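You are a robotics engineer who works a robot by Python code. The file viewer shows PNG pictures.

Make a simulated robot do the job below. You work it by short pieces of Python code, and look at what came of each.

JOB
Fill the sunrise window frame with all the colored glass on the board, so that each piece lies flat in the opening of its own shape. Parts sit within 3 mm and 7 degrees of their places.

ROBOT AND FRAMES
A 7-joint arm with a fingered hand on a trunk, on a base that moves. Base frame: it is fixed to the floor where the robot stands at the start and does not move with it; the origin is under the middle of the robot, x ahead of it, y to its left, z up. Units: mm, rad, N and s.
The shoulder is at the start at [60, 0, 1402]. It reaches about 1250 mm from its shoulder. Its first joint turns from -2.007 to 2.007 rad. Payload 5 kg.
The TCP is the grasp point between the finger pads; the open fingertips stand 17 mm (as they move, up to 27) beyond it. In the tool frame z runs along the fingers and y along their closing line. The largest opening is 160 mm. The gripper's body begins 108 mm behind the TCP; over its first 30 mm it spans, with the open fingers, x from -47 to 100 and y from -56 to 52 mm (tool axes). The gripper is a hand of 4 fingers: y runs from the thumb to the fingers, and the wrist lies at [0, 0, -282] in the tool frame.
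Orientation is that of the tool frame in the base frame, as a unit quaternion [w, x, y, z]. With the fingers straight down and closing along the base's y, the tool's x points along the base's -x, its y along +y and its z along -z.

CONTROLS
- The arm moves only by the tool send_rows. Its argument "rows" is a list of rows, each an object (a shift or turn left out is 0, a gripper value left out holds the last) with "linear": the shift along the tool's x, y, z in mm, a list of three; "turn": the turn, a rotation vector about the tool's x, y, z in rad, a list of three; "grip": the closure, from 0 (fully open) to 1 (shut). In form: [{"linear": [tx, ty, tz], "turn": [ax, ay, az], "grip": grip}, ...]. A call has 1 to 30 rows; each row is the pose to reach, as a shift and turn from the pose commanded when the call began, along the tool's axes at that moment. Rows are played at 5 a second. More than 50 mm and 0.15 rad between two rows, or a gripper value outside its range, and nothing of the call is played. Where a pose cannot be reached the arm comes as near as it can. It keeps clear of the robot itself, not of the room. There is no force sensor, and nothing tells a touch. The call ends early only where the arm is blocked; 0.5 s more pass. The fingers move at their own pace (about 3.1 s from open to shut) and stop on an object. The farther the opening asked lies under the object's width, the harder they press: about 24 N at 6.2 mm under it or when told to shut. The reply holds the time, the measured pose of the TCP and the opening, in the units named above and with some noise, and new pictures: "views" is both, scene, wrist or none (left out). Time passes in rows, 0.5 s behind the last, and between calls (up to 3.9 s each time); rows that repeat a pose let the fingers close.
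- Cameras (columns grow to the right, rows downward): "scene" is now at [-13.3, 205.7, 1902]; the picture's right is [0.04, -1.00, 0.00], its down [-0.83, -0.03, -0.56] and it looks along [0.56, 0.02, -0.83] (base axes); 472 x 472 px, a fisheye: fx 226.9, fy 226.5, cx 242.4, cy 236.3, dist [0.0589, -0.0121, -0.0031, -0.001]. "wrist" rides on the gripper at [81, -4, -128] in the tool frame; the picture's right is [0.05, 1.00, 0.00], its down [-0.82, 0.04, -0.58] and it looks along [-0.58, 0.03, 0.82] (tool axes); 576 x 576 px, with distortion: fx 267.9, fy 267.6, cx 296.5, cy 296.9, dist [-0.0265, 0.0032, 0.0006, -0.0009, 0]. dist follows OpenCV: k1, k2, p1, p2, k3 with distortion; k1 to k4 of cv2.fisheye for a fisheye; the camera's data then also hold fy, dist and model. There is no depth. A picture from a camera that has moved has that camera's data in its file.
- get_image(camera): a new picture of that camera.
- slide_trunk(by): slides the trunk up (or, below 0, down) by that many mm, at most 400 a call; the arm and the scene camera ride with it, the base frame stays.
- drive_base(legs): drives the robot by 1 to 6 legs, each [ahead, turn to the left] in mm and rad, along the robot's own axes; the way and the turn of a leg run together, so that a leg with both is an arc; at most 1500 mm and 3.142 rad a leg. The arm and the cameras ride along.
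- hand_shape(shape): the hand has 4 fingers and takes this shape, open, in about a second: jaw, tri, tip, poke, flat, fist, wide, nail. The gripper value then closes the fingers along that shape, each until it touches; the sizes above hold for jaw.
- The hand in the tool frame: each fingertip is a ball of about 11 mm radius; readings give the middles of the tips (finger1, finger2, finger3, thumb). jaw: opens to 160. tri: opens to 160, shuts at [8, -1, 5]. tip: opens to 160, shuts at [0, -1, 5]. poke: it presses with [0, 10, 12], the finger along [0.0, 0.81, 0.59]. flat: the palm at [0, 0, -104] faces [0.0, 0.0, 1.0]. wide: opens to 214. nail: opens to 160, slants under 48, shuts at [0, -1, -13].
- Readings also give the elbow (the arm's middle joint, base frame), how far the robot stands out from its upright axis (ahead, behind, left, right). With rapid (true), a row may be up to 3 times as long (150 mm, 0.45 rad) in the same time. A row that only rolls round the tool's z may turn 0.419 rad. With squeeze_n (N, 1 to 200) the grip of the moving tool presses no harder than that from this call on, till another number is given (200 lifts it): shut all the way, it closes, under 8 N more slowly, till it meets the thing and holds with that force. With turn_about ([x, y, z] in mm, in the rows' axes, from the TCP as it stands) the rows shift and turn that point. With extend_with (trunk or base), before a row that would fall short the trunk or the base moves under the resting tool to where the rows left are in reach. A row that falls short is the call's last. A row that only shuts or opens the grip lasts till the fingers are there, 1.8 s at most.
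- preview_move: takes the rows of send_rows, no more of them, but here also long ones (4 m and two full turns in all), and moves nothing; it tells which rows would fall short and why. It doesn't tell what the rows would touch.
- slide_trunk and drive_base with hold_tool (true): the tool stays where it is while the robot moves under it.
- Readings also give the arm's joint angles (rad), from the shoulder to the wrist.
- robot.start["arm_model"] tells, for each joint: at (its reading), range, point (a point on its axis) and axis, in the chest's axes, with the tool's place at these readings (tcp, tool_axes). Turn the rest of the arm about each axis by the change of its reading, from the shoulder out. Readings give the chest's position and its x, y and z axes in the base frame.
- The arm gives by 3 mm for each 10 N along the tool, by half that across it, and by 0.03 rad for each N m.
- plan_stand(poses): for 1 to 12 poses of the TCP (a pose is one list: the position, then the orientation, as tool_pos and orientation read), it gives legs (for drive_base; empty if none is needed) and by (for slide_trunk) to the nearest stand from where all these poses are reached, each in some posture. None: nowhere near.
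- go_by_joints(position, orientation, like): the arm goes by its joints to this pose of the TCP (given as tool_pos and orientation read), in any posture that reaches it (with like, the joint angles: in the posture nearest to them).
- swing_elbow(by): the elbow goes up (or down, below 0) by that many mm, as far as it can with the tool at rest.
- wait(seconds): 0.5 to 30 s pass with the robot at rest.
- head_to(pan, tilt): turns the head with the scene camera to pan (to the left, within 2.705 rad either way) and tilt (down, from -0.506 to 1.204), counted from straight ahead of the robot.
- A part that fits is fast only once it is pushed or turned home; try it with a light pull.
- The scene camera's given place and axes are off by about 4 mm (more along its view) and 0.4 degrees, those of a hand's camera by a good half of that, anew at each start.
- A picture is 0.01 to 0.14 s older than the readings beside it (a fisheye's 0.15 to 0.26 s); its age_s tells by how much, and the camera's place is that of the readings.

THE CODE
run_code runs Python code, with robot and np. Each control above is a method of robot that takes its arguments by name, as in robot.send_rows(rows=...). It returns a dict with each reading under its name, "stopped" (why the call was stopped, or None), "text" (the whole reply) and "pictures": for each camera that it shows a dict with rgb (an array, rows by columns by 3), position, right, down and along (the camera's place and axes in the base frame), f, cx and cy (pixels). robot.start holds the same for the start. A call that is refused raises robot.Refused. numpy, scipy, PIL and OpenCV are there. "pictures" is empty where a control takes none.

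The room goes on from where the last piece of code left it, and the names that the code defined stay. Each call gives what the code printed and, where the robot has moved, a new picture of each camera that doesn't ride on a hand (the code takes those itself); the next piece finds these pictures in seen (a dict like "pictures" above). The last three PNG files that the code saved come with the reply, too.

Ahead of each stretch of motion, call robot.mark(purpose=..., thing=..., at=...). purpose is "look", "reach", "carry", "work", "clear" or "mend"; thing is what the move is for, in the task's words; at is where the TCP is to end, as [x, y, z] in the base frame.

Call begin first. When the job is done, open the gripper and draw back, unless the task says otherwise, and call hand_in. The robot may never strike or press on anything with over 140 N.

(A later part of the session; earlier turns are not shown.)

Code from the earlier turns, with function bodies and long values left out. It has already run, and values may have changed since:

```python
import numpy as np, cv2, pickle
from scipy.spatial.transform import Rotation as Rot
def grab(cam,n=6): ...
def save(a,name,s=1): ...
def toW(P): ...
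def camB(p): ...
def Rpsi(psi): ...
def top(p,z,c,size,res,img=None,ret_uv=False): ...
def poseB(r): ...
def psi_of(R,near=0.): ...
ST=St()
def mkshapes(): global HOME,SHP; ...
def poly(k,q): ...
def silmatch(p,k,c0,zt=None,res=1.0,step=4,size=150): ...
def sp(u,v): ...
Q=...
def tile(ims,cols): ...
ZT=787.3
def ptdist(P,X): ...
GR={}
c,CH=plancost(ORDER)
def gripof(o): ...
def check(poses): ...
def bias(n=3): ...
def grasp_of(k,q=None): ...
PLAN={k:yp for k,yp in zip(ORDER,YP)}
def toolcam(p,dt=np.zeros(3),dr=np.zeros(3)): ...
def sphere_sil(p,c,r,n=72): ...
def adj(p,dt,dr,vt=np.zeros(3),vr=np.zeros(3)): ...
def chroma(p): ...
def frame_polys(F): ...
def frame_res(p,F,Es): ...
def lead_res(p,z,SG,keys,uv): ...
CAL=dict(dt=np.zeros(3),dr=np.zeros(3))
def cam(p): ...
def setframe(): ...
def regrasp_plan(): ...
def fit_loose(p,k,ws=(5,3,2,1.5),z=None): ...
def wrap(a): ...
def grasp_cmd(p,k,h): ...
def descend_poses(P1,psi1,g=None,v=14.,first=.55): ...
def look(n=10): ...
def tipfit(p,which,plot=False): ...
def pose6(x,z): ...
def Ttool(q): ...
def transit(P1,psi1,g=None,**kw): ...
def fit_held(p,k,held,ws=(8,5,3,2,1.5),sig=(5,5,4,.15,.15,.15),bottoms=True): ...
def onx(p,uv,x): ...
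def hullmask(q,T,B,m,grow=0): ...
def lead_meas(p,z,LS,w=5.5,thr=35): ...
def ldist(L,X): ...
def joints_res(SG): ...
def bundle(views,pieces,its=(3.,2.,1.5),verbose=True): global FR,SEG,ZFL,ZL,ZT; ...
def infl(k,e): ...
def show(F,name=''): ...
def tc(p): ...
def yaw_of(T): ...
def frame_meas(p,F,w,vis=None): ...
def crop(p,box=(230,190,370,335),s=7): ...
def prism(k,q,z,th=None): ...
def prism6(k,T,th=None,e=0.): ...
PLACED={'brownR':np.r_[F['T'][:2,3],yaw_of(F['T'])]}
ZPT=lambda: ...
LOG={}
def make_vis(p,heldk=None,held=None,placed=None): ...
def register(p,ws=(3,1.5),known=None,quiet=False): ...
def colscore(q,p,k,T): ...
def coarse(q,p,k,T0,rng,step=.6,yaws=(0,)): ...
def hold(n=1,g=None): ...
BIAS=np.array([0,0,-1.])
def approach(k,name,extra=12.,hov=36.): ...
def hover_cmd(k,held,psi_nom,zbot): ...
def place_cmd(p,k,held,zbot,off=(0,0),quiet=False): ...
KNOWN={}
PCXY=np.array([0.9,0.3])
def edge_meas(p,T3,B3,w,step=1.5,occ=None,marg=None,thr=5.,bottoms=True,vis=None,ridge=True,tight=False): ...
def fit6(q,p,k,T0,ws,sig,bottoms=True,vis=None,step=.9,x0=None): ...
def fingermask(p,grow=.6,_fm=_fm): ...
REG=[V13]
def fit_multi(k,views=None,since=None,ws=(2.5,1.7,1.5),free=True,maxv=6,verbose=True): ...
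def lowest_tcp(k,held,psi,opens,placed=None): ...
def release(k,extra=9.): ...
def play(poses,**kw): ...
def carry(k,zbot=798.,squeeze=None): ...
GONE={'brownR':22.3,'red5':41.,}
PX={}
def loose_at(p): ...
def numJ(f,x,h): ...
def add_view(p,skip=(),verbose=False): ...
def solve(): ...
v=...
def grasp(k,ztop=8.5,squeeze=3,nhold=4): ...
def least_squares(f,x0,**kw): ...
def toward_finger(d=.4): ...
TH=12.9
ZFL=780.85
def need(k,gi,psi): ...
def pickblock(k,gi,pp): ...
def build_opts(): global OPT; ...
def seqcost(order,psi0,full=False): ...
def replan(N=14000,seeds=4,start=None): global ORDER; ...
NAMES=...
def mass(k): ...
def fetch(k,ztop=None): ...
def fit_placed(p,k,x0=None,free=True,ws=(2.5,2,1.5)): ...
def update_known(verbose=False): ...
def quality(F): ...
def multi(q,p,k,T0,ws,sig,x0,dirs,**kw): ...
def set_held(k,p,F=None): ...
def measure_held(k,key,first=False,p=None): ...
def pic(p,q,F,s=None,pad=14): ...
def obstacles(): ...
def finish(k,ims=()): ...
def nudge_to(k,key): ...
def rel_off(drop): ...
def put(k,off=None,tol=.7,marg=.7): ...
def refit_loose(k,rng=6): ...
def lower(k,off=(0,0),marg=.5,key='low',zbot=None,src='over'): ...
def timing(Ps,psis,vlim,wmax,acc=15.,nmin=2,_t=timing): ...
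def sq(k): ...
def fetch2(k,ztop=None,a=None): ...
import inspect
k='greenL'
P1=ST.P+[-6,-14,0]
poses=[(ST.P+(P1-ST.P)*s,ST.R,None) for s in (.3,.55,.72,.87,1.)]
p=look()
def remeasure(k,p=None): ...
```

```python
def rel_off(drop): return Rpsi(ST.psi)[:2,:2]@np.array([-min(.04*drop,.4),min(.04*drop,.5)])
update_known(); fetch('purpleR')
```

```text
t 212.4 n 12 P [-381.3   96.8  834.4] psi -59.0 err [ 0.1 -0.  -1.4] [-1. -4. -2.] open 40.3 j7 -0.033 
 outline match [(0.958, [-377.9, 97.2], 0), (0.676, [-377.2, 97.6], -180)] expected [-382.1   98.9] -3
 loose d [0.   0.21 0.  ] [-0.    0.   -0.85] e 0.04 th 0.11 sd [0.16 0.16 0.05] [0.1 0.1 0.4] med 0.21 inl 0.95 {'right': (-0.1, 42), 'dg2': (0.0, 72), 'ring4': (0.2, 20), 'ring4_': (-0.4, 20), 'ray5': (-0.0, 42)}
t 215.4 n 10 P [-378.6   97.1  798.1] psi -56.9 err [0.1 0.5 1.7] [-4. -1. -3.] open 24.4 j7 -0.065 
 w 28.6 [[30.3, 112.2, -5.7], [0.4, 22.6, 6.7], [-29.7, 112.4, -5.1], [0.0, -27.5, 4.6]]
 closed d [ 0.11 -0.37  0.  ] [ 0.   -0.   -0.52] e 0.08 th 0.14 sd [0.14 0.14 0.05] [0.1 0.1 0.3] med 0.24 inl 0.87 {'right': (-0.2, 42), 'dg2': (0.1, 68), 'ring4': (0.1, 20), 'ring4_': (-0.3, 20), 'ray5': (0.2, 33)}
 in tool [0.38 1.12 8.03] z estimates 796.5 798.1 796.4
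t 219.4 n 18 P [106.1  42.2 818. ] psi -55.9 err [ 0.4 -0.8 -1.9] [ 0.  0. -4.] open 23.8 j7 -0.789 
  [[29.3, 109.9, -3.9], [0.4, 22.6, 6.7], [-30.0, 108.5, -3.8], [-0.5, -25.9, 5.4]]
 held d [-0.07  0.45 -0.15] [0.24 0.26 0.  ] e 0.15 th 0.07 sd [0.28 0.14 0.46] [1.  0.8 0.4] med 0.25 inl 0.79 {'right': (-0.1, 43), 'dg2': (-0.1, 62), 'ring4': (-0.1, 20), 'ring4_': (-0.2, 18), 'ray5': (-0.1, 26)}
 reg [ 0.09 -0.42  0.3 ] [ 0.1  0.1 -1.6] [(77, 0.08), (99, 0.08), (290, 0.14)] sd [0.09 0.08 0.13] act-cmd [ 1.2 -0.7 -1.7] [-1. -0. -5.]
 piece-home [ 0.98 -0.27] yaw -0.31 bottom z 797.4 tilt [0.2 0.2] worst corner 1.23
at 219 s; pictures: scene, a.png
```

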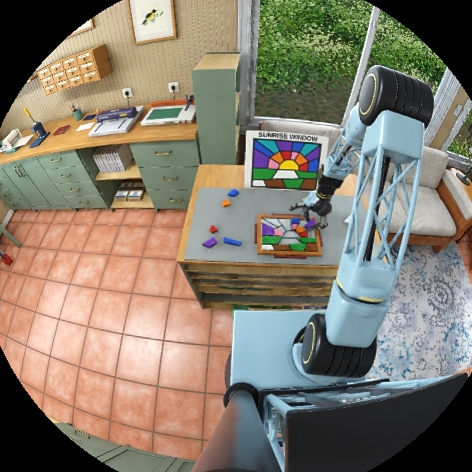

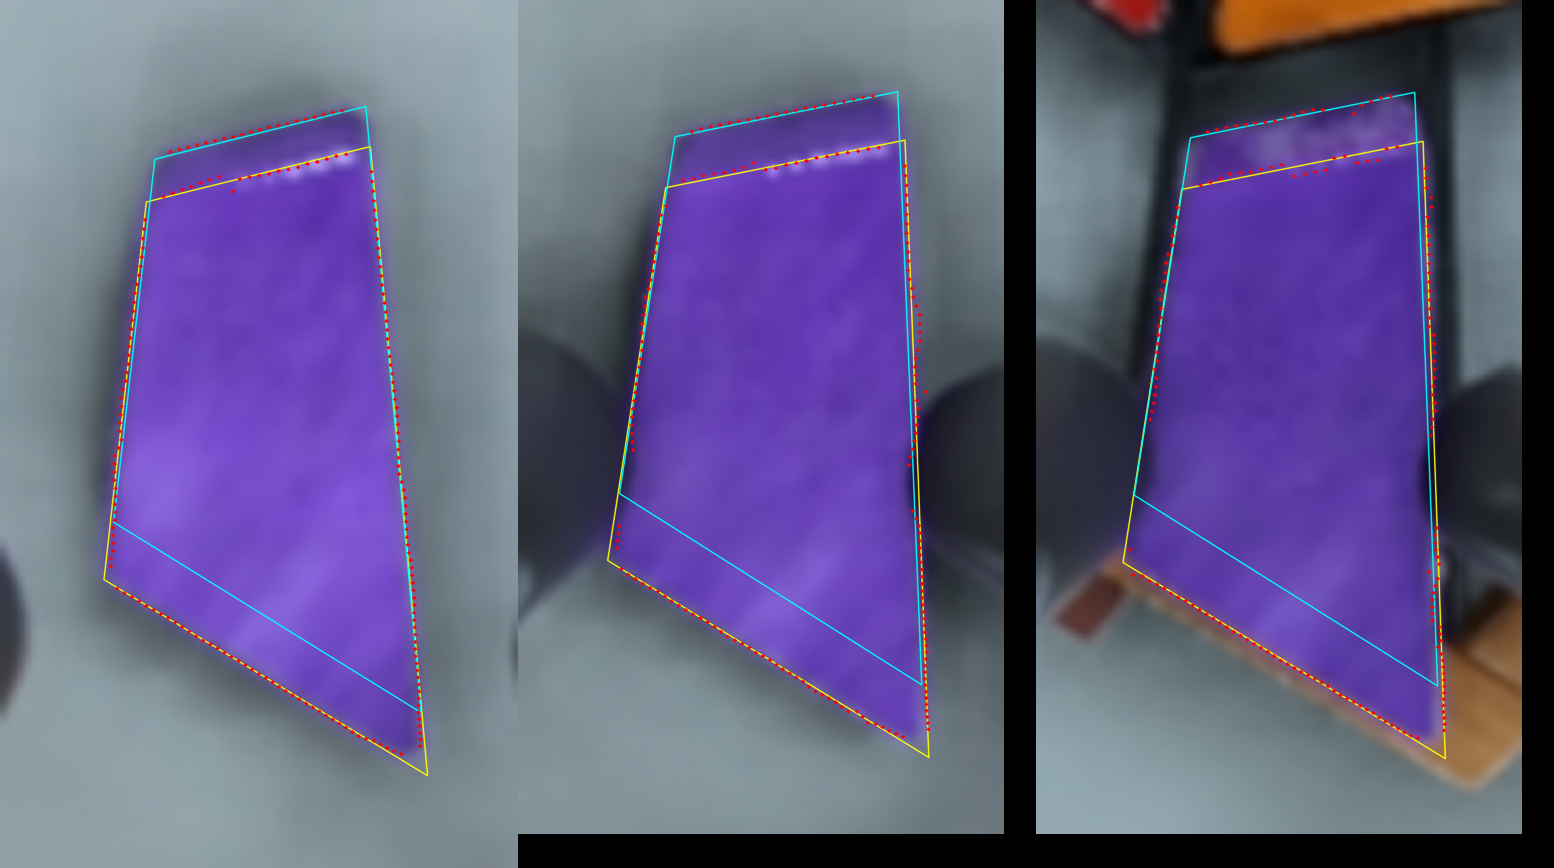

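```python
dev=put('purpleR'); print('dev',dev)
assert dev<1.7
update_known(); fetch('orange1')
```

```text
lowest TCP (finger, thumb, idle) [803.4 807.9 798.5] bottom 787.8, drop 7.0
t 220.5 n 5 P [105.7  44.2 809.4] psi -55.7 err [ 0.3  1.1 -0.6] [ 1. -4. -1.] open 23.8 j7 -0.789 
 held d [-0.05 -0.01 -0.04] [-0.01 -0.24  0.05] e 0.17 th 0.11 sd [0.14 0.11 0.14] [0.2 0.4 0.2] med 0.38 inl 0.69 {'right': (-0.5, 43), 'dg2': (0.0, 62), 'ring4': (0.1, 18), 'ring4_': (-0.3, 20), 'ray5': (0.2, 26)}
 reg [ 0.69 -0.37  0.09] [ 0.9  0.1 -1. ] [(72, 0.13), (113, 0.05), (282, 0.14)] sd [0.08 0.07 0.11] act-cmd [ 1.  -0.2 -1.4] [ 0. -3. -0.]
 piece-home [0.7  0.45] yaw 0.12 bottom z 787.9 tilt [-0.2 -0. ] worst corner 0.87
 off [0.07 0.39] miss 0.68
t 222.0 n 1 P [105.6  44.1 808.9] psi -55.7 err [ 0.1  0.9 -1.1] [ 1. -4. -1.] open 40.5 j7 -0.791 
 reg [ 0.58 -0.36  0.17] [ 0.9  0.  -0.7] [(74, 0.11), (115, 0.06), (283, 0.15)] sd [0.08 0.07 0.11] act-cmd [ 0.9 -0.3 -1.8] [ 0. -2.  0.]
 placed, free d [0.48 1.18 0.77] [ 0.79 -0.11  0.03] e 0.07 th 0.00 sd [0.52 0.39 1.2 ] [1.6 1.4 0.5] med 0.28 inl 0.83 {'right': (-0.0, 42), 'dg2': (-0.1, 73), 'ring4': (0.0, 20), 'ray5': (-0.0, 42)}
 placed, flat d [0.79 1.34 0.  ] [ 0.   -0.   -0.28] e 0.16 th 0.00 sd [0.15 0.16 0.05] [0.1 0.1 0.5] med 0.31 inl 0.83 {'right': (-0.2, 43), 'dg2': (-0.1, 73), 'ring4': (-0.1, 20), 'ray5': (0.1, 42)}
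 shift in tool axes [-1.4   0.66 -0.  ]
 moved on release (tool axes) [-0.57  0.68] hand moved [0.17 0.06 0.45] yaw -0.41
 worst corner now 1.66
dev 1.6616239370569885
t 225.9 n 17 P [-292.9  168.5  834.9] psi 39.0 err [ 0.3 -0.3 -0.9] [ 3. -1.  0.] open 46.5 j7 -1.56 
 outline match [(0.957, [-289.5, 170.5], -93), (0.76, [-289.3, 170.3], 141)] expected [-291.6  170.1] -92
 loose d [-0.34 -0.08 -0.  ] [-0.   -0.   -0.94] e -0.05 th -0.04 sd [0.14 0.15 0.05] [0.1 0.1 0.7] med 0.17 inl 0.91 {'ray1': (0.1, 41), 'sun1': (-0.3, 17), 'ray2': (0.1, 34), 'ray2_': (0.1, 34), 'ring1': (-0.1, 38)}
t 228.8 n 10 P [-293.2  166.7  797.1] psi 37.0 err [-0.7 -1.8  0.7] [1. 3. 5.] open 31.4 j7 -1.524 
 w 36.2 [[30.4, 118.6, -9.7], [-0.6, 32.2, 6.8], [-30.8, 118.2, -8.9], [-0.4, -25.4, 3.8]]
 closed d [-0.88  1.27  0.  ] [ 0.    0.   -0.29] e 0.08 th 0.03 sd [0.34 0.49 0.05] [0.1 0.1 1.1] med 0.28 inl 0.69 {'ray1': (0.0, 42), 'ray2': (-2.6, 3), 'ray2_': (-0.7, 27), 'ring1': (-0.3, 2)}
 in tool [-2.23 -4.4   8.07] z estimates 797.4 797.1 796.4
t 233.1 n 19 P [-162.5   96.3  839.2] psi -91.3 err [ 1.1 -0.6 -0.8] [5. 4. 2.] open 0.2 j7 0.115 
t 237.2 n 19 P [-26.7  20.7 818.6] psi -228.5 err [-0.8  0.3 -1.4] [-7. -2.  3.] open 0.2 j7 1.714 
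  [[30.4, 106.1, -0.9], [0.0, 10.7, 6.2], [-30.1, 105.4, -1.5], [-0.5, -9.1, 4.0]]
Traceback (most recent call last):
  File "code91", line 3, in <module>
    update_known(); fetch('orange1')
                    ~~~~~^^^^^^^^^^^
  File "code67", line 7, in fetch
    return fetch2(k,ztop,a)
  File "code80", line 12, in fetch2
    c=carry(k,squeeze=sq(k)); save(tile(ims+[c],3),'a.png')
  File "code56", line 9, in carry
    assert r['opening']>grasp_of(k)[1]['w']-12,'piece lost'
           ^^^^^^^^^^^^^^^^^^^^^^^^^^^^^^^^^^^
AssertionError: piece lost
at 237 s; pictures: scene, b.png, a.png
```

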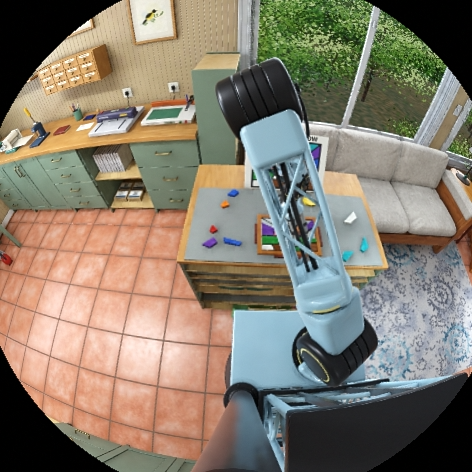

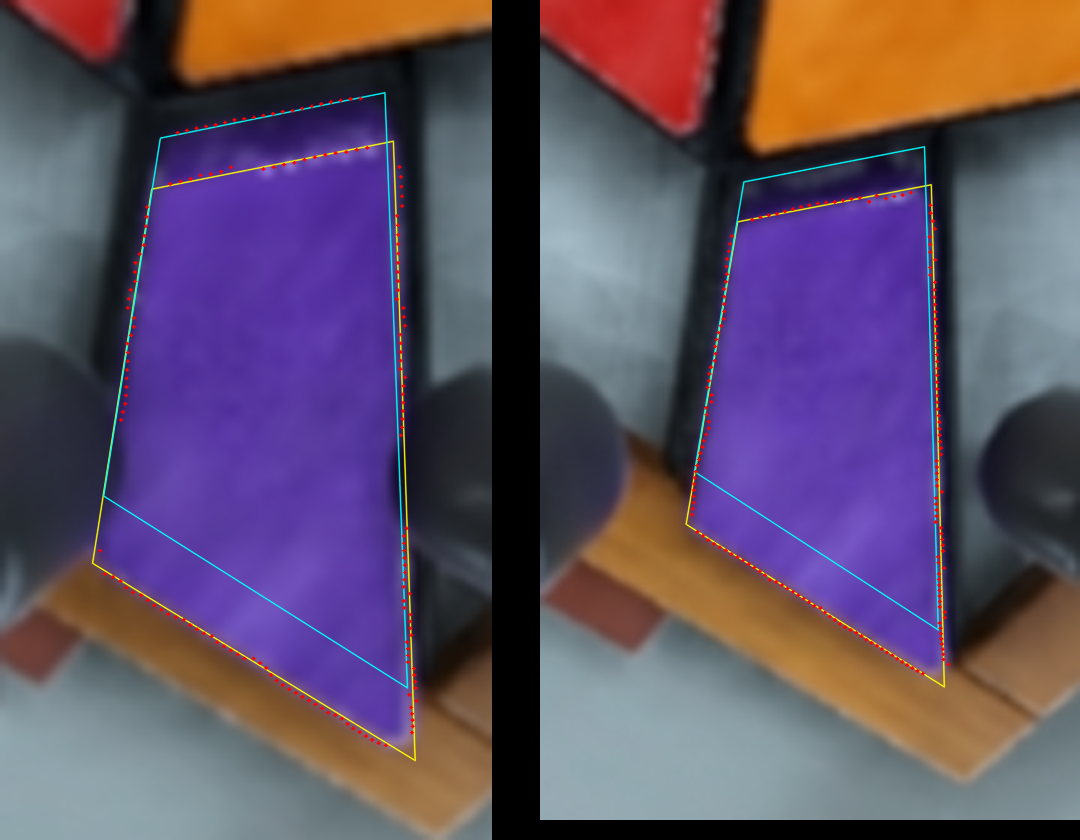

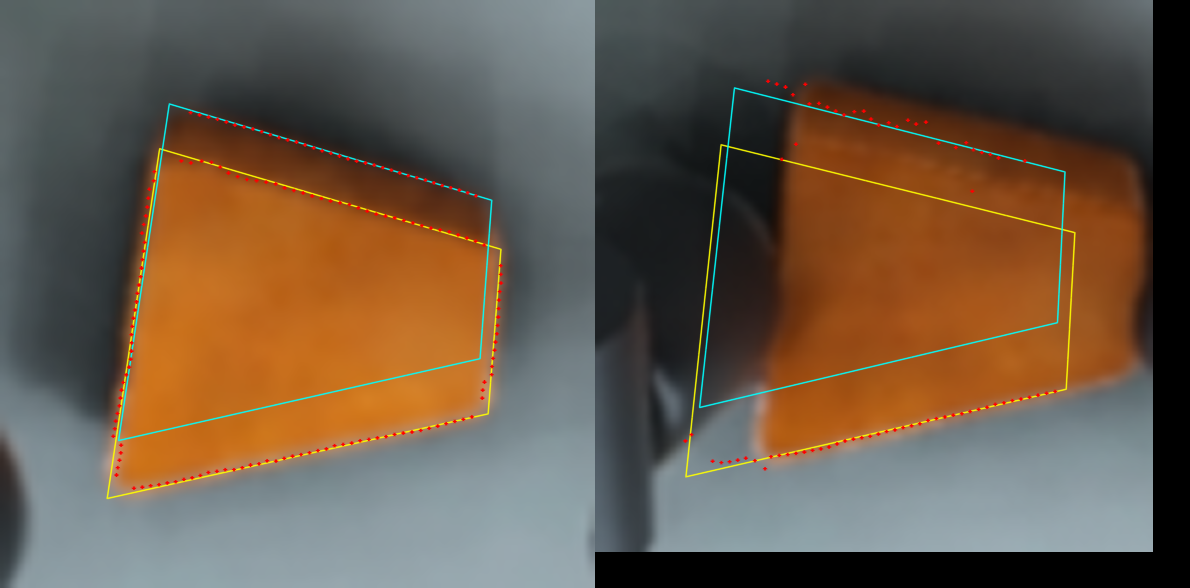

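```python
k='orange1'
print([x for x in LOG if 'try' in x])
ims=[]
for key in ('orange1_try','orange1'):
    for s in ('hover','closed'):
        p=LOG[key][s]; im=p['rgb'][200:380,170:430]; ims.append(cv2.resize(im,None,fx=3.2,fy=3.2,interpolation=cv2.INTER_CUBIC))
        print(key,s,p['r']['opening'],p['r']['fingertips'],cam(p)['Pt'].round(1))
save(tile(ims,2),'a.png')
print(grasp_of(k)); print(SHP[k]); print(PLAN[k],CH[k] if k in CH else None)
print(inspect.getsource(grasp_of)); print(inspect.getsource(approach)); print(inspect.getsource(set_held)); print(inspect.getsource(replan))
v=camB(grab('scene',8)); save(top(v,ZT,(-290,160),(200,200),.3),'b.png')
```

```text
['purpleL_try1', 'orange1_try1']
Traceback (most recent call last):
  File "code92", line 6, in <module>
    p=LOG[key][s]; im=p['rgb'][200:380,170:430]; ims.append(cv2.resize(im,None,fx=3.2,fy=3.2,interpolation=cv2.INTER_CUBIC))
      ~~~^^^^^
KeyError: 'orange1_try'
at 237 s; pictures: none, as the robot has not moved
```

```python
ims=[]
for key in ('orange1_try1','orange1'):
    for s in ('hover','closed'):
        p=LOG[key][s]; im=p['rgb'][200:380,170:430]; ims.append(cv2.resize(im,None,fx=3.2,fy=3.2,interpolation=cv2.INTER_CUBIC))
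        print(key,s,p['r']['opening'],p['r']['fingertips'],cam(p)['Pt'].round(1))
save(tile(ims,2),'a.png')
print(grasp_of(k)); print(SHP[k]); print(PLAN[k],CH[k] if k in CH else None)
v=camB(grab('scene',8)); save(top(v,ZT,(-290,160),(200,200),.3),'b.png')
```

```text
orange1_try1 hover 45.2 [[29.7, 124.5, -13.8], [0.1, 33.7, 6.6], [-30.6, 124.7, -14.8], [0.3, -36.0, 5.3]] [-370.5  191.2  835.5]
orange1_try1 closed 30.7 [[29.7, 114.2, -5.9], [0.4, 27.4, 6.4], [-30.3, 114.2, -7.0], [-0.4, -29.1, 3.4]] [-369.   193.1  797.5]
orange1 hover 46.5 [[30.4, 122.6, -12.0], [0.5, 33.9, 7.5], [-29.8, 120.7, -11.6], [0.4, -36.3, 3.8]] [-292.1  169.4  833.2]
orange1 closed 31.4 [[30.4, 118.6, -9.7], [-0.6, 32.2, 6.8], [-30.8, 118.2, -8.9], [-0.4, -25.4, 3.8]] [-292.9  167.2  796.9]
(array([-291.10546429,  168.22177929]), {'edges': (3, 1), 'th': np.float64(2.2863813201125716), 'c': array([ 2.27210848, -1.08950873]), 'balls': array([[-16.6163043 ,  20.63912459],
       [ 21.16052127, -22.81814206]]), 'w': np.float64(36.181442971588794), 'marg': np.float64(7.229515825505771), 'ang': np.float64(6.860956008941459), 'com': np.float64(0.04455805325743878), 'cost': np.float64(0.6566241690801773), 'nb': ['blueL', 'tealL', 'yellow'], 'fr': False, 'pk': {}})
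[[-27.29228243   0.1722215 ]
 [  8.49173492 -20.31659223]
 [ 21.29002025  -7.61397898]
 [  4.65979273  22.41068471]]
(np.float64(0.6806784082777888), np.float64(-3.9968039870670147)) (0, np.False_)
at 237 s; pictures: a.png, b.png
```

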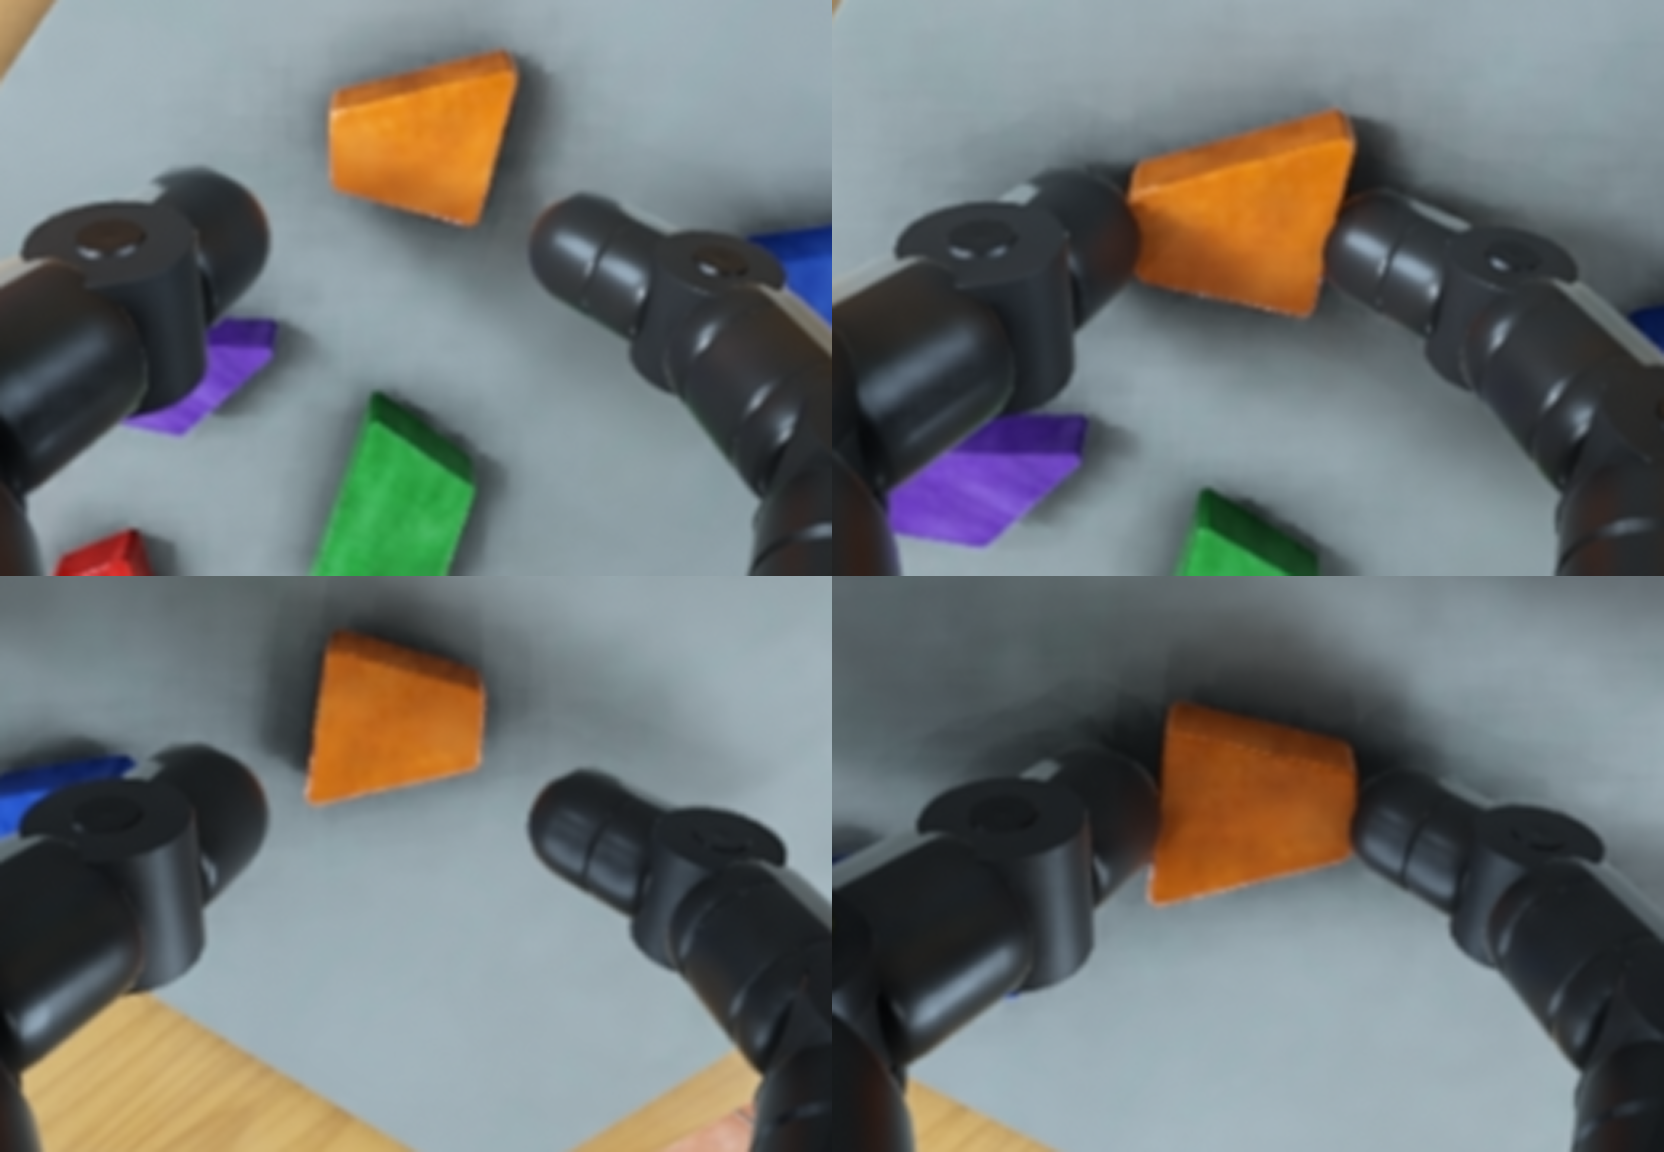

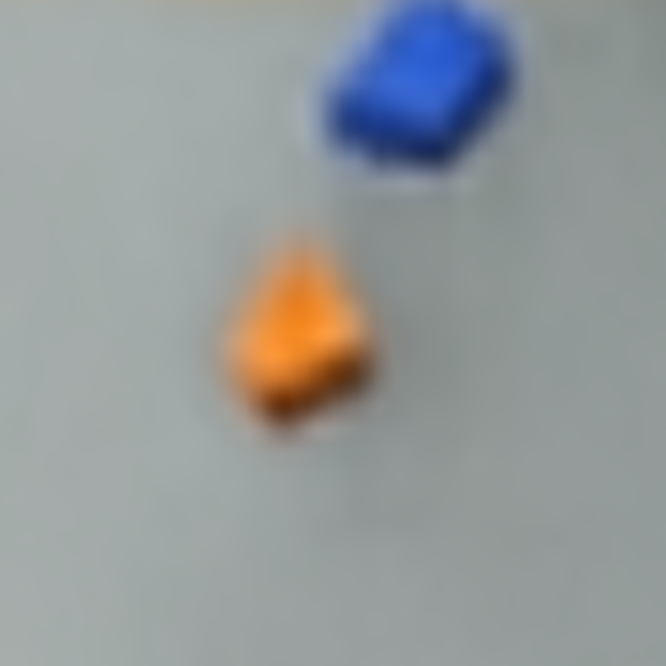

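```python
for j,L in LOG.items():
    if 'closed' not in L: continue
    r=L['closed']['r']; t=np.array(r['fingertips']); s='%-13s'%j+' closed open %.1f f %s th %s idle %s z %.1f cmd %.1f'%(r['opening'],t[1,1:],t[3,1:],t[[0,2],1],poseB(r)[0][2],L['closed']['cmdP'][2])
    if 'over' in L: r=L['over']['r']; t=np.array(r['fingertips']); s+=' | over %.1f f %s th %s'%(r['opening'],t[1,1:],t[3,1:])+' dz %.1f'%(L['held'][2,3]-L['held0'][2,3])
    print(s)
print(BIAS,PCXY)
for i,g in enumerate(GR['orange1']): print(i,g)
```

```text
red5          closed open 27.5 f [22.5  6.3] th [-27.3   4.5] idle [105.4 103.7] z 798.8 cmd 799.3 | over 27.2 f [22.5  6.3] th [-27.3   4.5] dz 0.2
purpleL_try1  closed open 48.2 f [33.9  5.9] th [-36.9   3.8] idle [105.  105.4] z 798.9 cmd 799.7 | over 0.3 f [7.2 6.2] th [-11.9   4.4] dz 1.3
greenB        closed open 31.8 f [25.6  5.8] th [-27.7   3.8] idle [115.  113.4] z 797.9 cmd 798.3 | over 30.9 f [25.   5.5] th [-27.7   3.8] dz -0.0
purpleL       closed open 50.3 f [35.5  5.8] th [-37.8   4. ] idle [112.  116.2] z 797.1 cmd 797.5 | over 48.1 f [35.5  5.8] th [-36.7   3.6] dz -0.1
brownL        closed open 25.5 f [21.1  6.2] th [-26.6   3.5] idle [116.9 116.6] z 796.4 cmd 797.8 | over 24.8 f [19.9  7. ] th [-26.6   3.5] dz -0.1
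orange4       closed open 31.3 f [24.  6.] th [-27.3   4.5] idle [110.7 111.3] z 797.2 cmd 797.8 | over 30.5 f [24.  6.] th [-27.3   4.5] dz -0.2
greenR        closed open 22.3 f [19.9  5.7] th [-24.3   3.3] idle [112.4 110.2] z 796.5 cmd 797.6 | over 21.6 f [19.9  5.7] th [-23.4   4.5] dz -0.0
pink3         closed open 24.8 f [23.4  6.6] th [-24.8   4. ] idle [111.5 113.9] z 796.5 cmd 797.2 | over 24.7 f [24.3  6.1] th [-24.8   4. ] dz -0.0
pink0         closed open 22.8 f [20.4  5.9] th [-27.8   4.1] idle [118.  117.7] z 798.0 cmd 797.2 | over 22.6 f [20.4  5.9] th [-27.8   4.1] dz 0.0
orange1_try1  closed open 30.7 f [27.4  6.4] th [-29.1   3.4] idle [114.2 114.2] z 797.7 cmd 797.6
whiteB        closed open 17.3 f [18.5  6.4] th [-23.4   5.8] idle [116.1 115.7] z 797.4 cmd 796.4 | over 14.7 f [18.1  7.4] th [-23.4   4.3] dz 0.0
blueT         closed open 30.0 f [25.6  5.5] th [-29.2   3.9] idle [110.9 113.7] z 796.6 cmd 796.4 | over 29.9 f [25.6  5.5] th [-27.8   3.7] dz -0.2
greenL        closed open 34.7 f [27.8  6.2] th [-29.9   4.8] idle [116.  115.8] z 796.8 cmd 796.4 | over 33.6 f [27.8  6.2] th [-29.1   4.7] dz -0.1
purpleR       closed open 24.4 f [22.6  6.7] th [-27.5   4.6] idle [112.2 112.4] z 798.1 cmd 796.4 | over 23.8 f [22.6  6.7] th [-25.9   5.4] dz -0.2
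orange1       closed open 31.4 f [32.2  6.8] th [-25.4   3.8] idle [118.6 118.2] z 797.1 cmd 796.4
[ 0.  0. -1.] [0.9 0.3]
0 {'edges': (3, 1), 'th': np.float64(2.2863813201125716), 'c': array([ 2.27210848, -1.08950873]), 'balls': array([[-16.6163043 ,  20.63912459],
       [ 21.16052127, -22.81814206]]), 'w': np.float64(36.181442971588794), 'marg': np.float64(7.229515825505771), 'ang': np.float64(6.860956008941459), 'com': np.float64(0.04455805325743878), 'cost': np.float64(0.6566241690801773), 'nb': ['blueL', 'tealL', 'yellow'], 'fr': False, 'pk': {}}
1 {'edges': (2, 0), 'th': np.float64(0.7853981633974483), 'c': array([ 2.63029458, -1.47092475]), 'balls': array([[ 20.32070226,  16.21948293],
       [-15.0601131 , -19.16133243]]), 'w': np.float64(28.63602894089731), 'marg': np.float64(13.00404039834114), 'ang': np.float64(16.3031637883), 'com': np.float64(0.02460416850133118), 'cost': np.float64(2.058480994248823), 'nb': ['purpleT', 'pink0', 'red2'], 'fr': False, 'pk': {}}
at 237 s; pictures: none, as the robot has not moved
```

```python
ims=[]
for key in ('orange1_try1','orange1'):
    L=LOG[key]; p=L['closed']; q=cam(p); T0=L['Floose']['T'].copy(); ex=q['Rt'][:2,0]
    x0=coarse(q,p,'orange1',T0,(8,8),1.,np.radians([-9,-6,-3,0,3,6,9]))
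    for sig in (np.array([9,9,.05,.001,.001,.3]),np.array([9,9,2,.15,.15,.3])):
        F=multi(q,p,'orange1',T0,(2.5,1.7,1.5),sig,x0,[ex*0,ex*1.2,-ex*1.2]); show(F,key)
        H=np.linalg.inv(Ttool(q))@F['T']; V=(H[:3,:3]@np.c_[SHP['orange1'],np.zeros(4)].T).T+H[:3,3]; print(V.round(1).tolist())
        ims.append(pic(p,q,F))
save(tile(ims,2),'a.png')
```

```text
orange1_try1 d [-1.15  0.32  0.  ] [-0.   -0.    0.44] e 0.17 th -0.07 sd [0.15 0.15 0.05] [0.1 0.1 0.6] med 0.21 inl 0.85 {'ray1': (-0.1, 41), 'ray1_': (0.1, 41), 'sun1': (0.1, 3), 'ray2': (-0.1, 35), 'ring1': (0.0, 38)}
[[22.6, 20.2, 8.8], [8.7, -18.7, 8.8], [-9.3, -17.3, 8.7], [-16.2, 16.3, 8.7]]
orange1_try1 d [-1.4   0.69  0.75] [-0.17 -1.03  0.68] e 0.06 th 0.03 sd [0.54 0.64 1.39] [2.2 1.7 1.1] med 0.17 inl 0.90 {'ray1': (-0.0, 41), 'ray1_': (-0.1, 41), 'sun1': (-0.0, 3), 'ray2': (-0.0, 34), 'ring1': (-0.0, 38)}
[[23.1, 20.1, 8.1], [9.1, -18.7, 8.4], [-8.9, -17.2, 8.1], [-15.6, 16.4, 7.5]]
orange1 d [-5.   -4.81 -0.  ] [0.   0.   1.34] e -0.05 th -0.19 sd [0.13 0.14 0.05] [0.1 0.1 0.6] med 0.35 inl 0.88 {'ray1': (-0.1, 41), 'sun1': (0.1, 17), 'ray2': (-0.3, 34), 'ray2_': (0.5, 34), 'ring1': (0.2, 28)}
[[-20.7, -15.1, 8.1], [-6.4, 23.6, 8.1], [11.6, 22.0, 8.1], [18.0, -11.7, 8.0]]
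orange1 d [-5.2  -4.47 -0.81] [-0.07  2.58  1.75] e -0.05 th -0.13 sd [0.55 0.6  1.33] [1.3 1.9 0.8] med 0.22 inl 0.95 {'ray1': (0.0, 41), 'sun1': (-0.1, 17), 'ray2': (-0.1, 34), 'ray2_': (0.3, 34), 'ring1': (0.1, 29)}
[[-21.2, -15.0, 9.0], [-6.6, 23.6, 8.0], [11.3, 21.9, 8.5], [17.5, -11.8, 9.8]]
at 237 s; pictures: a.png
```

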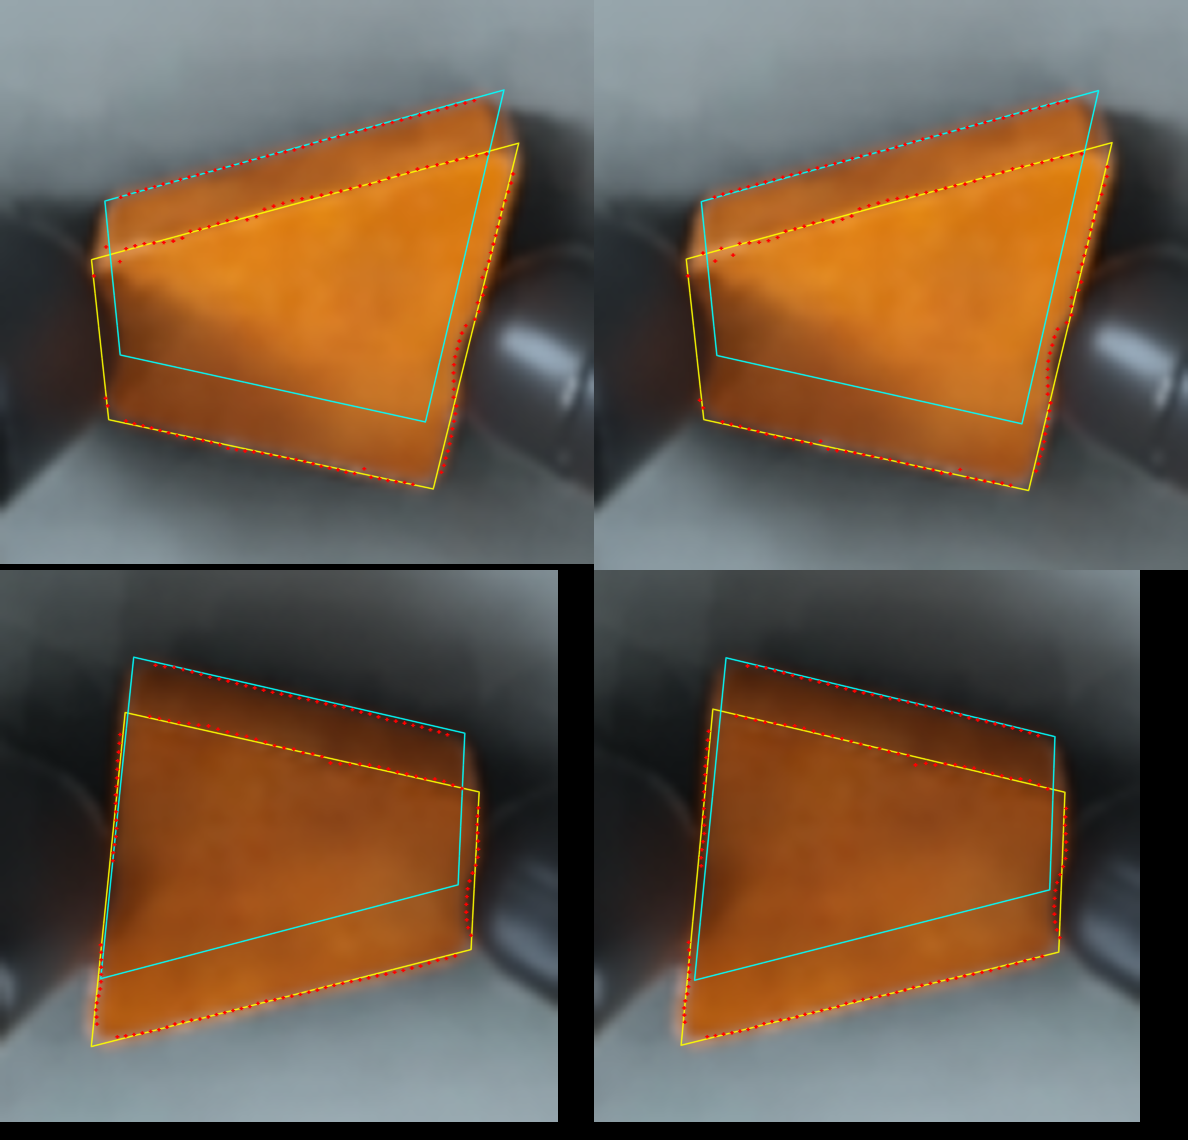

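```python
m=silmatch(v,'orange1',np.array([-300,158.]))[:4]
print([(round(float(a),3),b[:2].round(1).tolist(),round(np.degrees(b[2]))) for a,b in m])
print('closed pose',F['T'][:2,3],np.degrees(yaw_of(F['T'])))
print(ST.P,np.degrees(ST.psi))
print({j:Q[j].round(1).tolist() for j in Q if j not in PLACED})
print([key for key in PX if key[0]=='orange1'][:5])
for j in ('purpleR','greenL','blueT'): fit_multi(j)
p=look(); save(p['rgb'],'a.png',2)
```

```text
[(0.896, [-300.6, 163.4], -96), (0.801, [-300.7, 163.2], 48), (0.796, [-300.5, 163.4], 40), (0.79, [-301.4, 162.8], 60)]
closed pose [-295.06652048  165.93948768] -92.19292764389982
[-25.95760584  20.45320725 819.97252919] -228.50955872677
{'orange1': [-289.9, 170.4, -1.6], 'blueR': [-259.0, 241.0, 2.4], 'red2': [-339.1, 10.7, -0.9], 'purpleT': [-342.0, -63.0, 0.7], 'blueL': [-251.4, -52.6, 0.3], 'yellow': [128.5, 199.8, 2.6], 'whiteM': [337.9, 106.4, -2.5], 'tealR': [262.9, -107.4, 0.0], 'tealL': [368.0, -52.9, -1.5]}
[]
purpleR  1 views  dxy [0.27 1.04] yaw 0.1 dz 1.32±1.99 tilt [0.9 0.3] ± [2.2 2. ] corners [1.1 1.8 1.3 1. ] e 0.05 med 0.22
greenL   1 views  dxy [ 0.22 -0.69] yaw -0.1 dz 0.78±1.59 tilt [-1.1  1.1] ± [1.9 0.8] corners [ 1.2  2.   0.5 -0.6] e 0.06 med 0.15
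blueT    1 views  dxy [-0.56  0.67] yaw 0.3 dz 0.12±2.05 tilt [0.3 0.2] ± [1.9 2.3] corners [0.1 0.2 0.1 0. ] e -0.01 med 0.11
at 237 s; pictures: a.png
```

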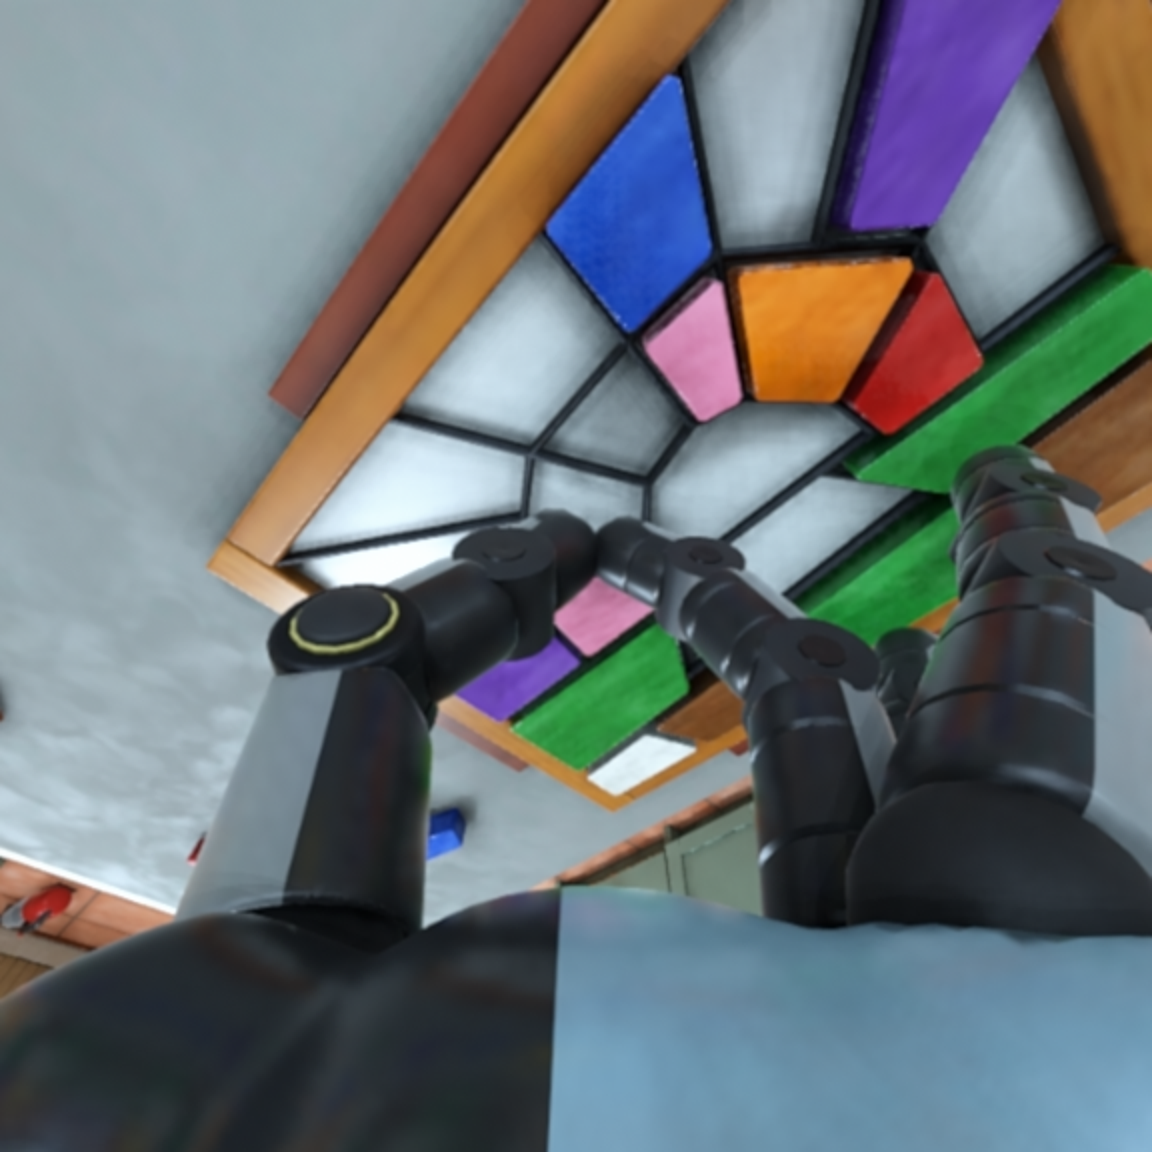

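```python
make_vis(p); register(p,known=KNOWN); REG.append(p)
for j in ('purpleR','greenL','blueT'): fit_multi(j)
LOG['orange1_try2']=LOG.pop('orange1'); Q['orange1']=np.array([-296.3,164.,np.radians(-95)]); GONE.pop('orange1',None)
replan(N=8000)
save(top(p,ZPT(),(80,40),(140,140),.16),'a.png')
```

```text
reg [-0.35 -0.09 -0.86] [ 0.7 -0.5 -0.2] [(91, 0.14), (120, 0.06), (327, 0.19)] sd [0.08 0.05 0.11] act-cmd [-1.   0.4 -2. ] [-2. -1.  4.]
purpleR  2 views  dxy [0.62 1.25] yaw 0.3 dz 0.57±0.38 tilt [2.8 1.2] ± [1.  1.2] corners [-0.2  1.9  0.6 -0.4] e 0.04 med 0.27
greenL   2 views  dxy [ 0.57 -0.68] yaw -0.2 dz -0.04±0.28 tilt [0.6 0.6] ± [0.9 0.5] corners [ 0.6  0.1 -0.6 -0.4] e 0.07 med 0.21
blueT    2 views  dxy [-0.41  0.53] yaw 0.4 dz 0.45±0.31 tilt [-0.7  0.1] ± [1.1 1.6] corners [0.2 0.3 0.7 0.6] e 0.09 med 0.16
cost 43.76106816414385
orange1  ['ring1', 'sun1'] w 36 ang 7 g 33 drop 3.9 pick -144 place -49 {}
tealL    ['top', 'dg1'] w 32 ang 17 g 61 drop 8.5 pick -13 place 72 {}
yellow   ['sun2', 'H'] w 35 ang 12 g 65 drop 2.6 pick 69 place -81 {}
purpleT  ['top', 'ring2'] w 33 ang 2 g 53 drop 7.9 pick -49 place -89 {}
blueL    ['dg1', 'ray1'] w 19 ang 3 g 47 drop 14.3 pick -103 place -122 {}
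red2     ['ring2', 'sun2'] w 28 ang 6 g 26 drop 14.3 pick -131 place -82 {}
blueR    ['ring5', 'right'] w 34 ang 0 g 46 drop 14.3 pick -41 place -181 {}
tealR    ['ray4', 'dg2'] w 33 ang 11 g 54 drop 14.3 pick -216 place -218 {}
whiteM   ['H', 'Lo'] w 31 ang 3 g 81 drop 14.3 pick -228 place -88 {}
at 237 s; pictures: a.png
```

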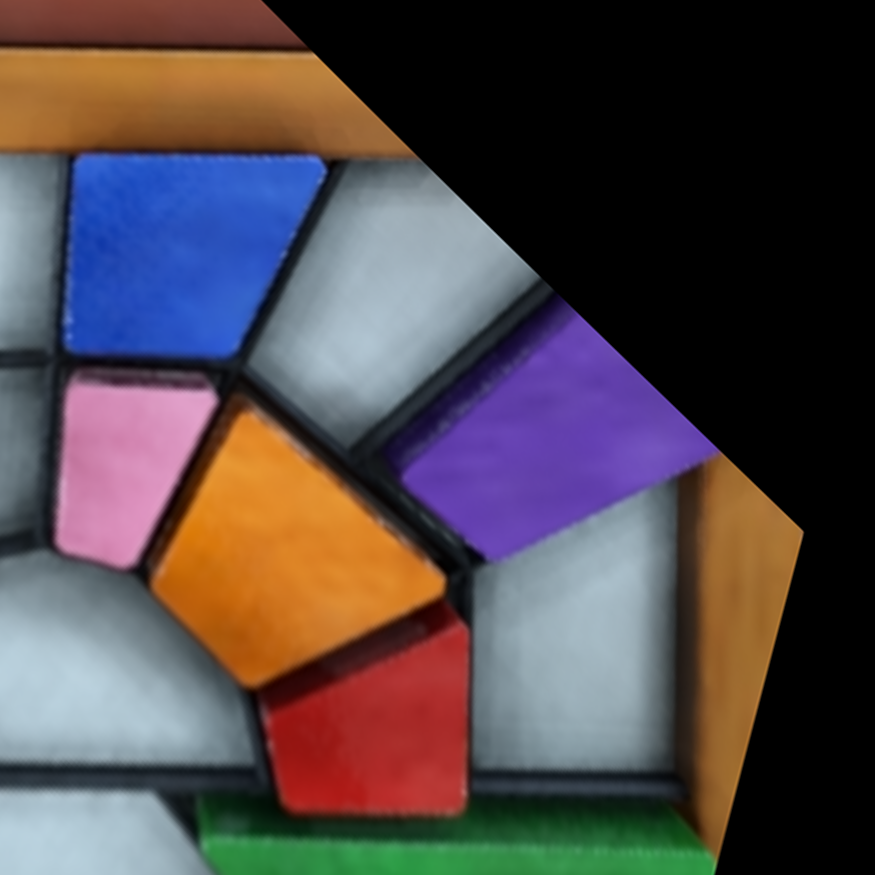

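```python
def set_held(k,p,F=None):
    z0=adj(p,CAL['dt'],CAL['dr'])['Pt'][2]; z=.35*z0+.25*poseB(p['r'])[0][2]+.4*max(p['cmdP'][2]-.15,796.6)
    p['vc']=np.array([0,0,z-z0,0,0,0.]); q=cam(p); T0=pose6(Q[k],ZT); ex=q['Rt'][:2,0]
    t=np.array(p['r']['fingertips']); sh=(t[1,1]+t[3,1]+3.5)/2
    if abs(sh)>2: T0[:2,3]+=q['Rt'][:2,1]*sh
    x0=coarse(q,p,k,T0,(3.2,3.2),.8,np.radians([-3,0,3]))
    F=multi(q,p,k,T0,(2,1.7,1.5),np.array([5,5,.05,.001,.001,.2]),x0,[ex*0,ex*1.2,-ex*1.2,-x0[:2]]); show(F,' closed')
    LOG[k]['held0']=LOG[k]['held']=np.linalg.inv(Ttool(q))@F['T']; print(' in tool',LOG[k]['held'][:3,3].round(2),'z estimates',round(z0,1),poseB(p['r'])[0][2],round(p['cmdP'][2],1))
    return F
def idle_defl(r): t=np.array(r['fingertips']); return 123.5-t[[0,2],1].mean()
def grasp(k,ztop=7.8,squeeze=4,nhold=5,roll=1.5):
    p=LOG[k]['hover']; q=cam(p); c,g=grasp_of(k); psa=psi_of(q['Rt'],ST.psi)
    d=(g['th']+Q[k][2]-psa+np.pi/2)%np.pi-np.pi/2; Rn=Rot.from_rotvec([0,0,d]).as_matrix()@q['Rt']
    Rx=lambda s: Rot.from_rotvec([-np.radians(roll)*s,0,0]).as_matrix()
    P1=ST.P+(np.r_[c,ZT]-Rn@Rx(1)@np.r_[PCXY,ztop]-q['Pt']); P1[2]=ZT+ztop+.15; ps1=ST.psi+d
    assert np.linalg.norm(P1[:2]-ST.P[:2])<12 and abs(d)<.3
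    poses=descend_poses(P1,ps1); n=len(poses); poses=[(a,b@Rx(min(1,(i+1)/(n*.6))),c_) for i,(a,b,c_) in enumerate(poses)]
    r=play(poses+[(P1,Rpsi(ps1)@Rx(1),1.)]*nhold,squeeze_n=squeeze); print(' w %.1f'%g['w'],r['fingertips'],'idle %.1f'%idle_defl(r))
    for _ in range(2):
        if idle_defl(r)>=2.7*squeeze: break
        r=play([(ST.P,ST.R,1.)]*2); print('  ',r['fingertips'],'idle %.1f'%idle_defl(r))
    p=look(); LOG[k]['closed']=p; F=set_held(k,p,None); GONE[k]=r['t']-.1
    return pic(p,cam(p),F)
k='orange1'; c,g=grasp_of(k); R=Rpsi(PLAN[k][0])
for sx in (-30,30):
    X=c+R[:2,:2]@np.array([sx,108]); print(X.round(0),{j:round(float(ptdist(poly(j,Q[j]),X[None])[0])) for j in Q if j not in PLACED and j!=k})
```

```text
[-193.  201.] {'blueR': 58, 'red2': 225, 'purpleT': 273, 'blueL': 251, 'yellow': 292, 'whiteM': 498, 'tealR': 529, 'tealL': 600}
[-228.  250.] {'blueR': 5, 'red2': 245, 'purpleT': 302, 'blueL': 289, 'yellow': 328, 'whiteM': 546, 'tealR': 586, 'tealL': 654}
at 237 s; pictures: none, as the robot has not moved
```

```python
k='orange1'
_mark=robot.mark
a=approach(k,NAMES[k]); F=LOG[k]['Floose']; save(a,'a.png')
assert F['inl']>.55 and len(F['per'])>=4
b=grasp(k,ztop=7.8,squeeze=4,roll=2.)
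save(tile([a,b],2),'a.png')
p=LOG[k]['closed']; save(cv2.resize(p['rgb'][200:380,170:430],None,fx=4,fy=4,interpolation=cv2.INTER_CUBIC),'b.png')
H=LOG[k]['held']; print(((H[:3,:3]@np.c_[SHP[k],np.zeros(4)].T).T+H[:3,3]).round(1))
```

```text
t 240.7 n 15 P [-297.4  160.9  834.4] psi -144.0 err [-0.1 -0.1 -1.4] [-1. -3. -4.] open 47.2 j7 1.049 
 outline match [(0.951, [-296.1, 162.4], -96), (0.757, [-296.0, 162.8], 141)] expected [-296.3  164. ] -95
 loose d [-0.48 -0.11  0.  ] [-0.   -0.    1.89] e 0.08 th -0.06 sd [0.14 0.15 0.05] [0.1 0.1 0.6] med 0.17 inl 0.99 {'ray1': (-0.1, 41), 'ray1_': (0.1, 41), 'sun1': (-0.0, 17), 'ray2': (-0.1, 34), 'ring1': (0.0, 38)}
t 244.2 n 10 P [-298.2  159.5  797.3] psi -142.7 err [-1.5 -0.1  0.6] [-2.  4.  2.] open 32.3 j7 1.037 
 w 36.2 [[30.1, 106.3, -2.0], [-0.2, 22.3, 5.7], [-29.9, 106.3, -1.0], [0.1, -33.9, 3.9]] idle 17.2
 closed d [-1.83 -1.   -0.  ] [-0.   -0.    1.05] e 0.05 th 0.03 sd [0.13 0.15 0.05] [0.1 0.1 0.5] med 0.23 inl 0.90 {'ray1': (-0.2, 41), 'ray1_': (-0.1, 41), 'sun1': (0.3, 11), 'ray2': (-0.2, 34), 'ring1': (0.3, 25)}
 in tool [ 1.25 -0.77  8.75] z estimates 798.9 797.3 796.7
[[ 21.9  17.    9.3]
 [  7.9 -21.7   8.2]
 [-10.  -20.4   8.1]
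 [-16.8  13.3   9.1]]
at 244 s; pictures: scene, a.png, b.png
```

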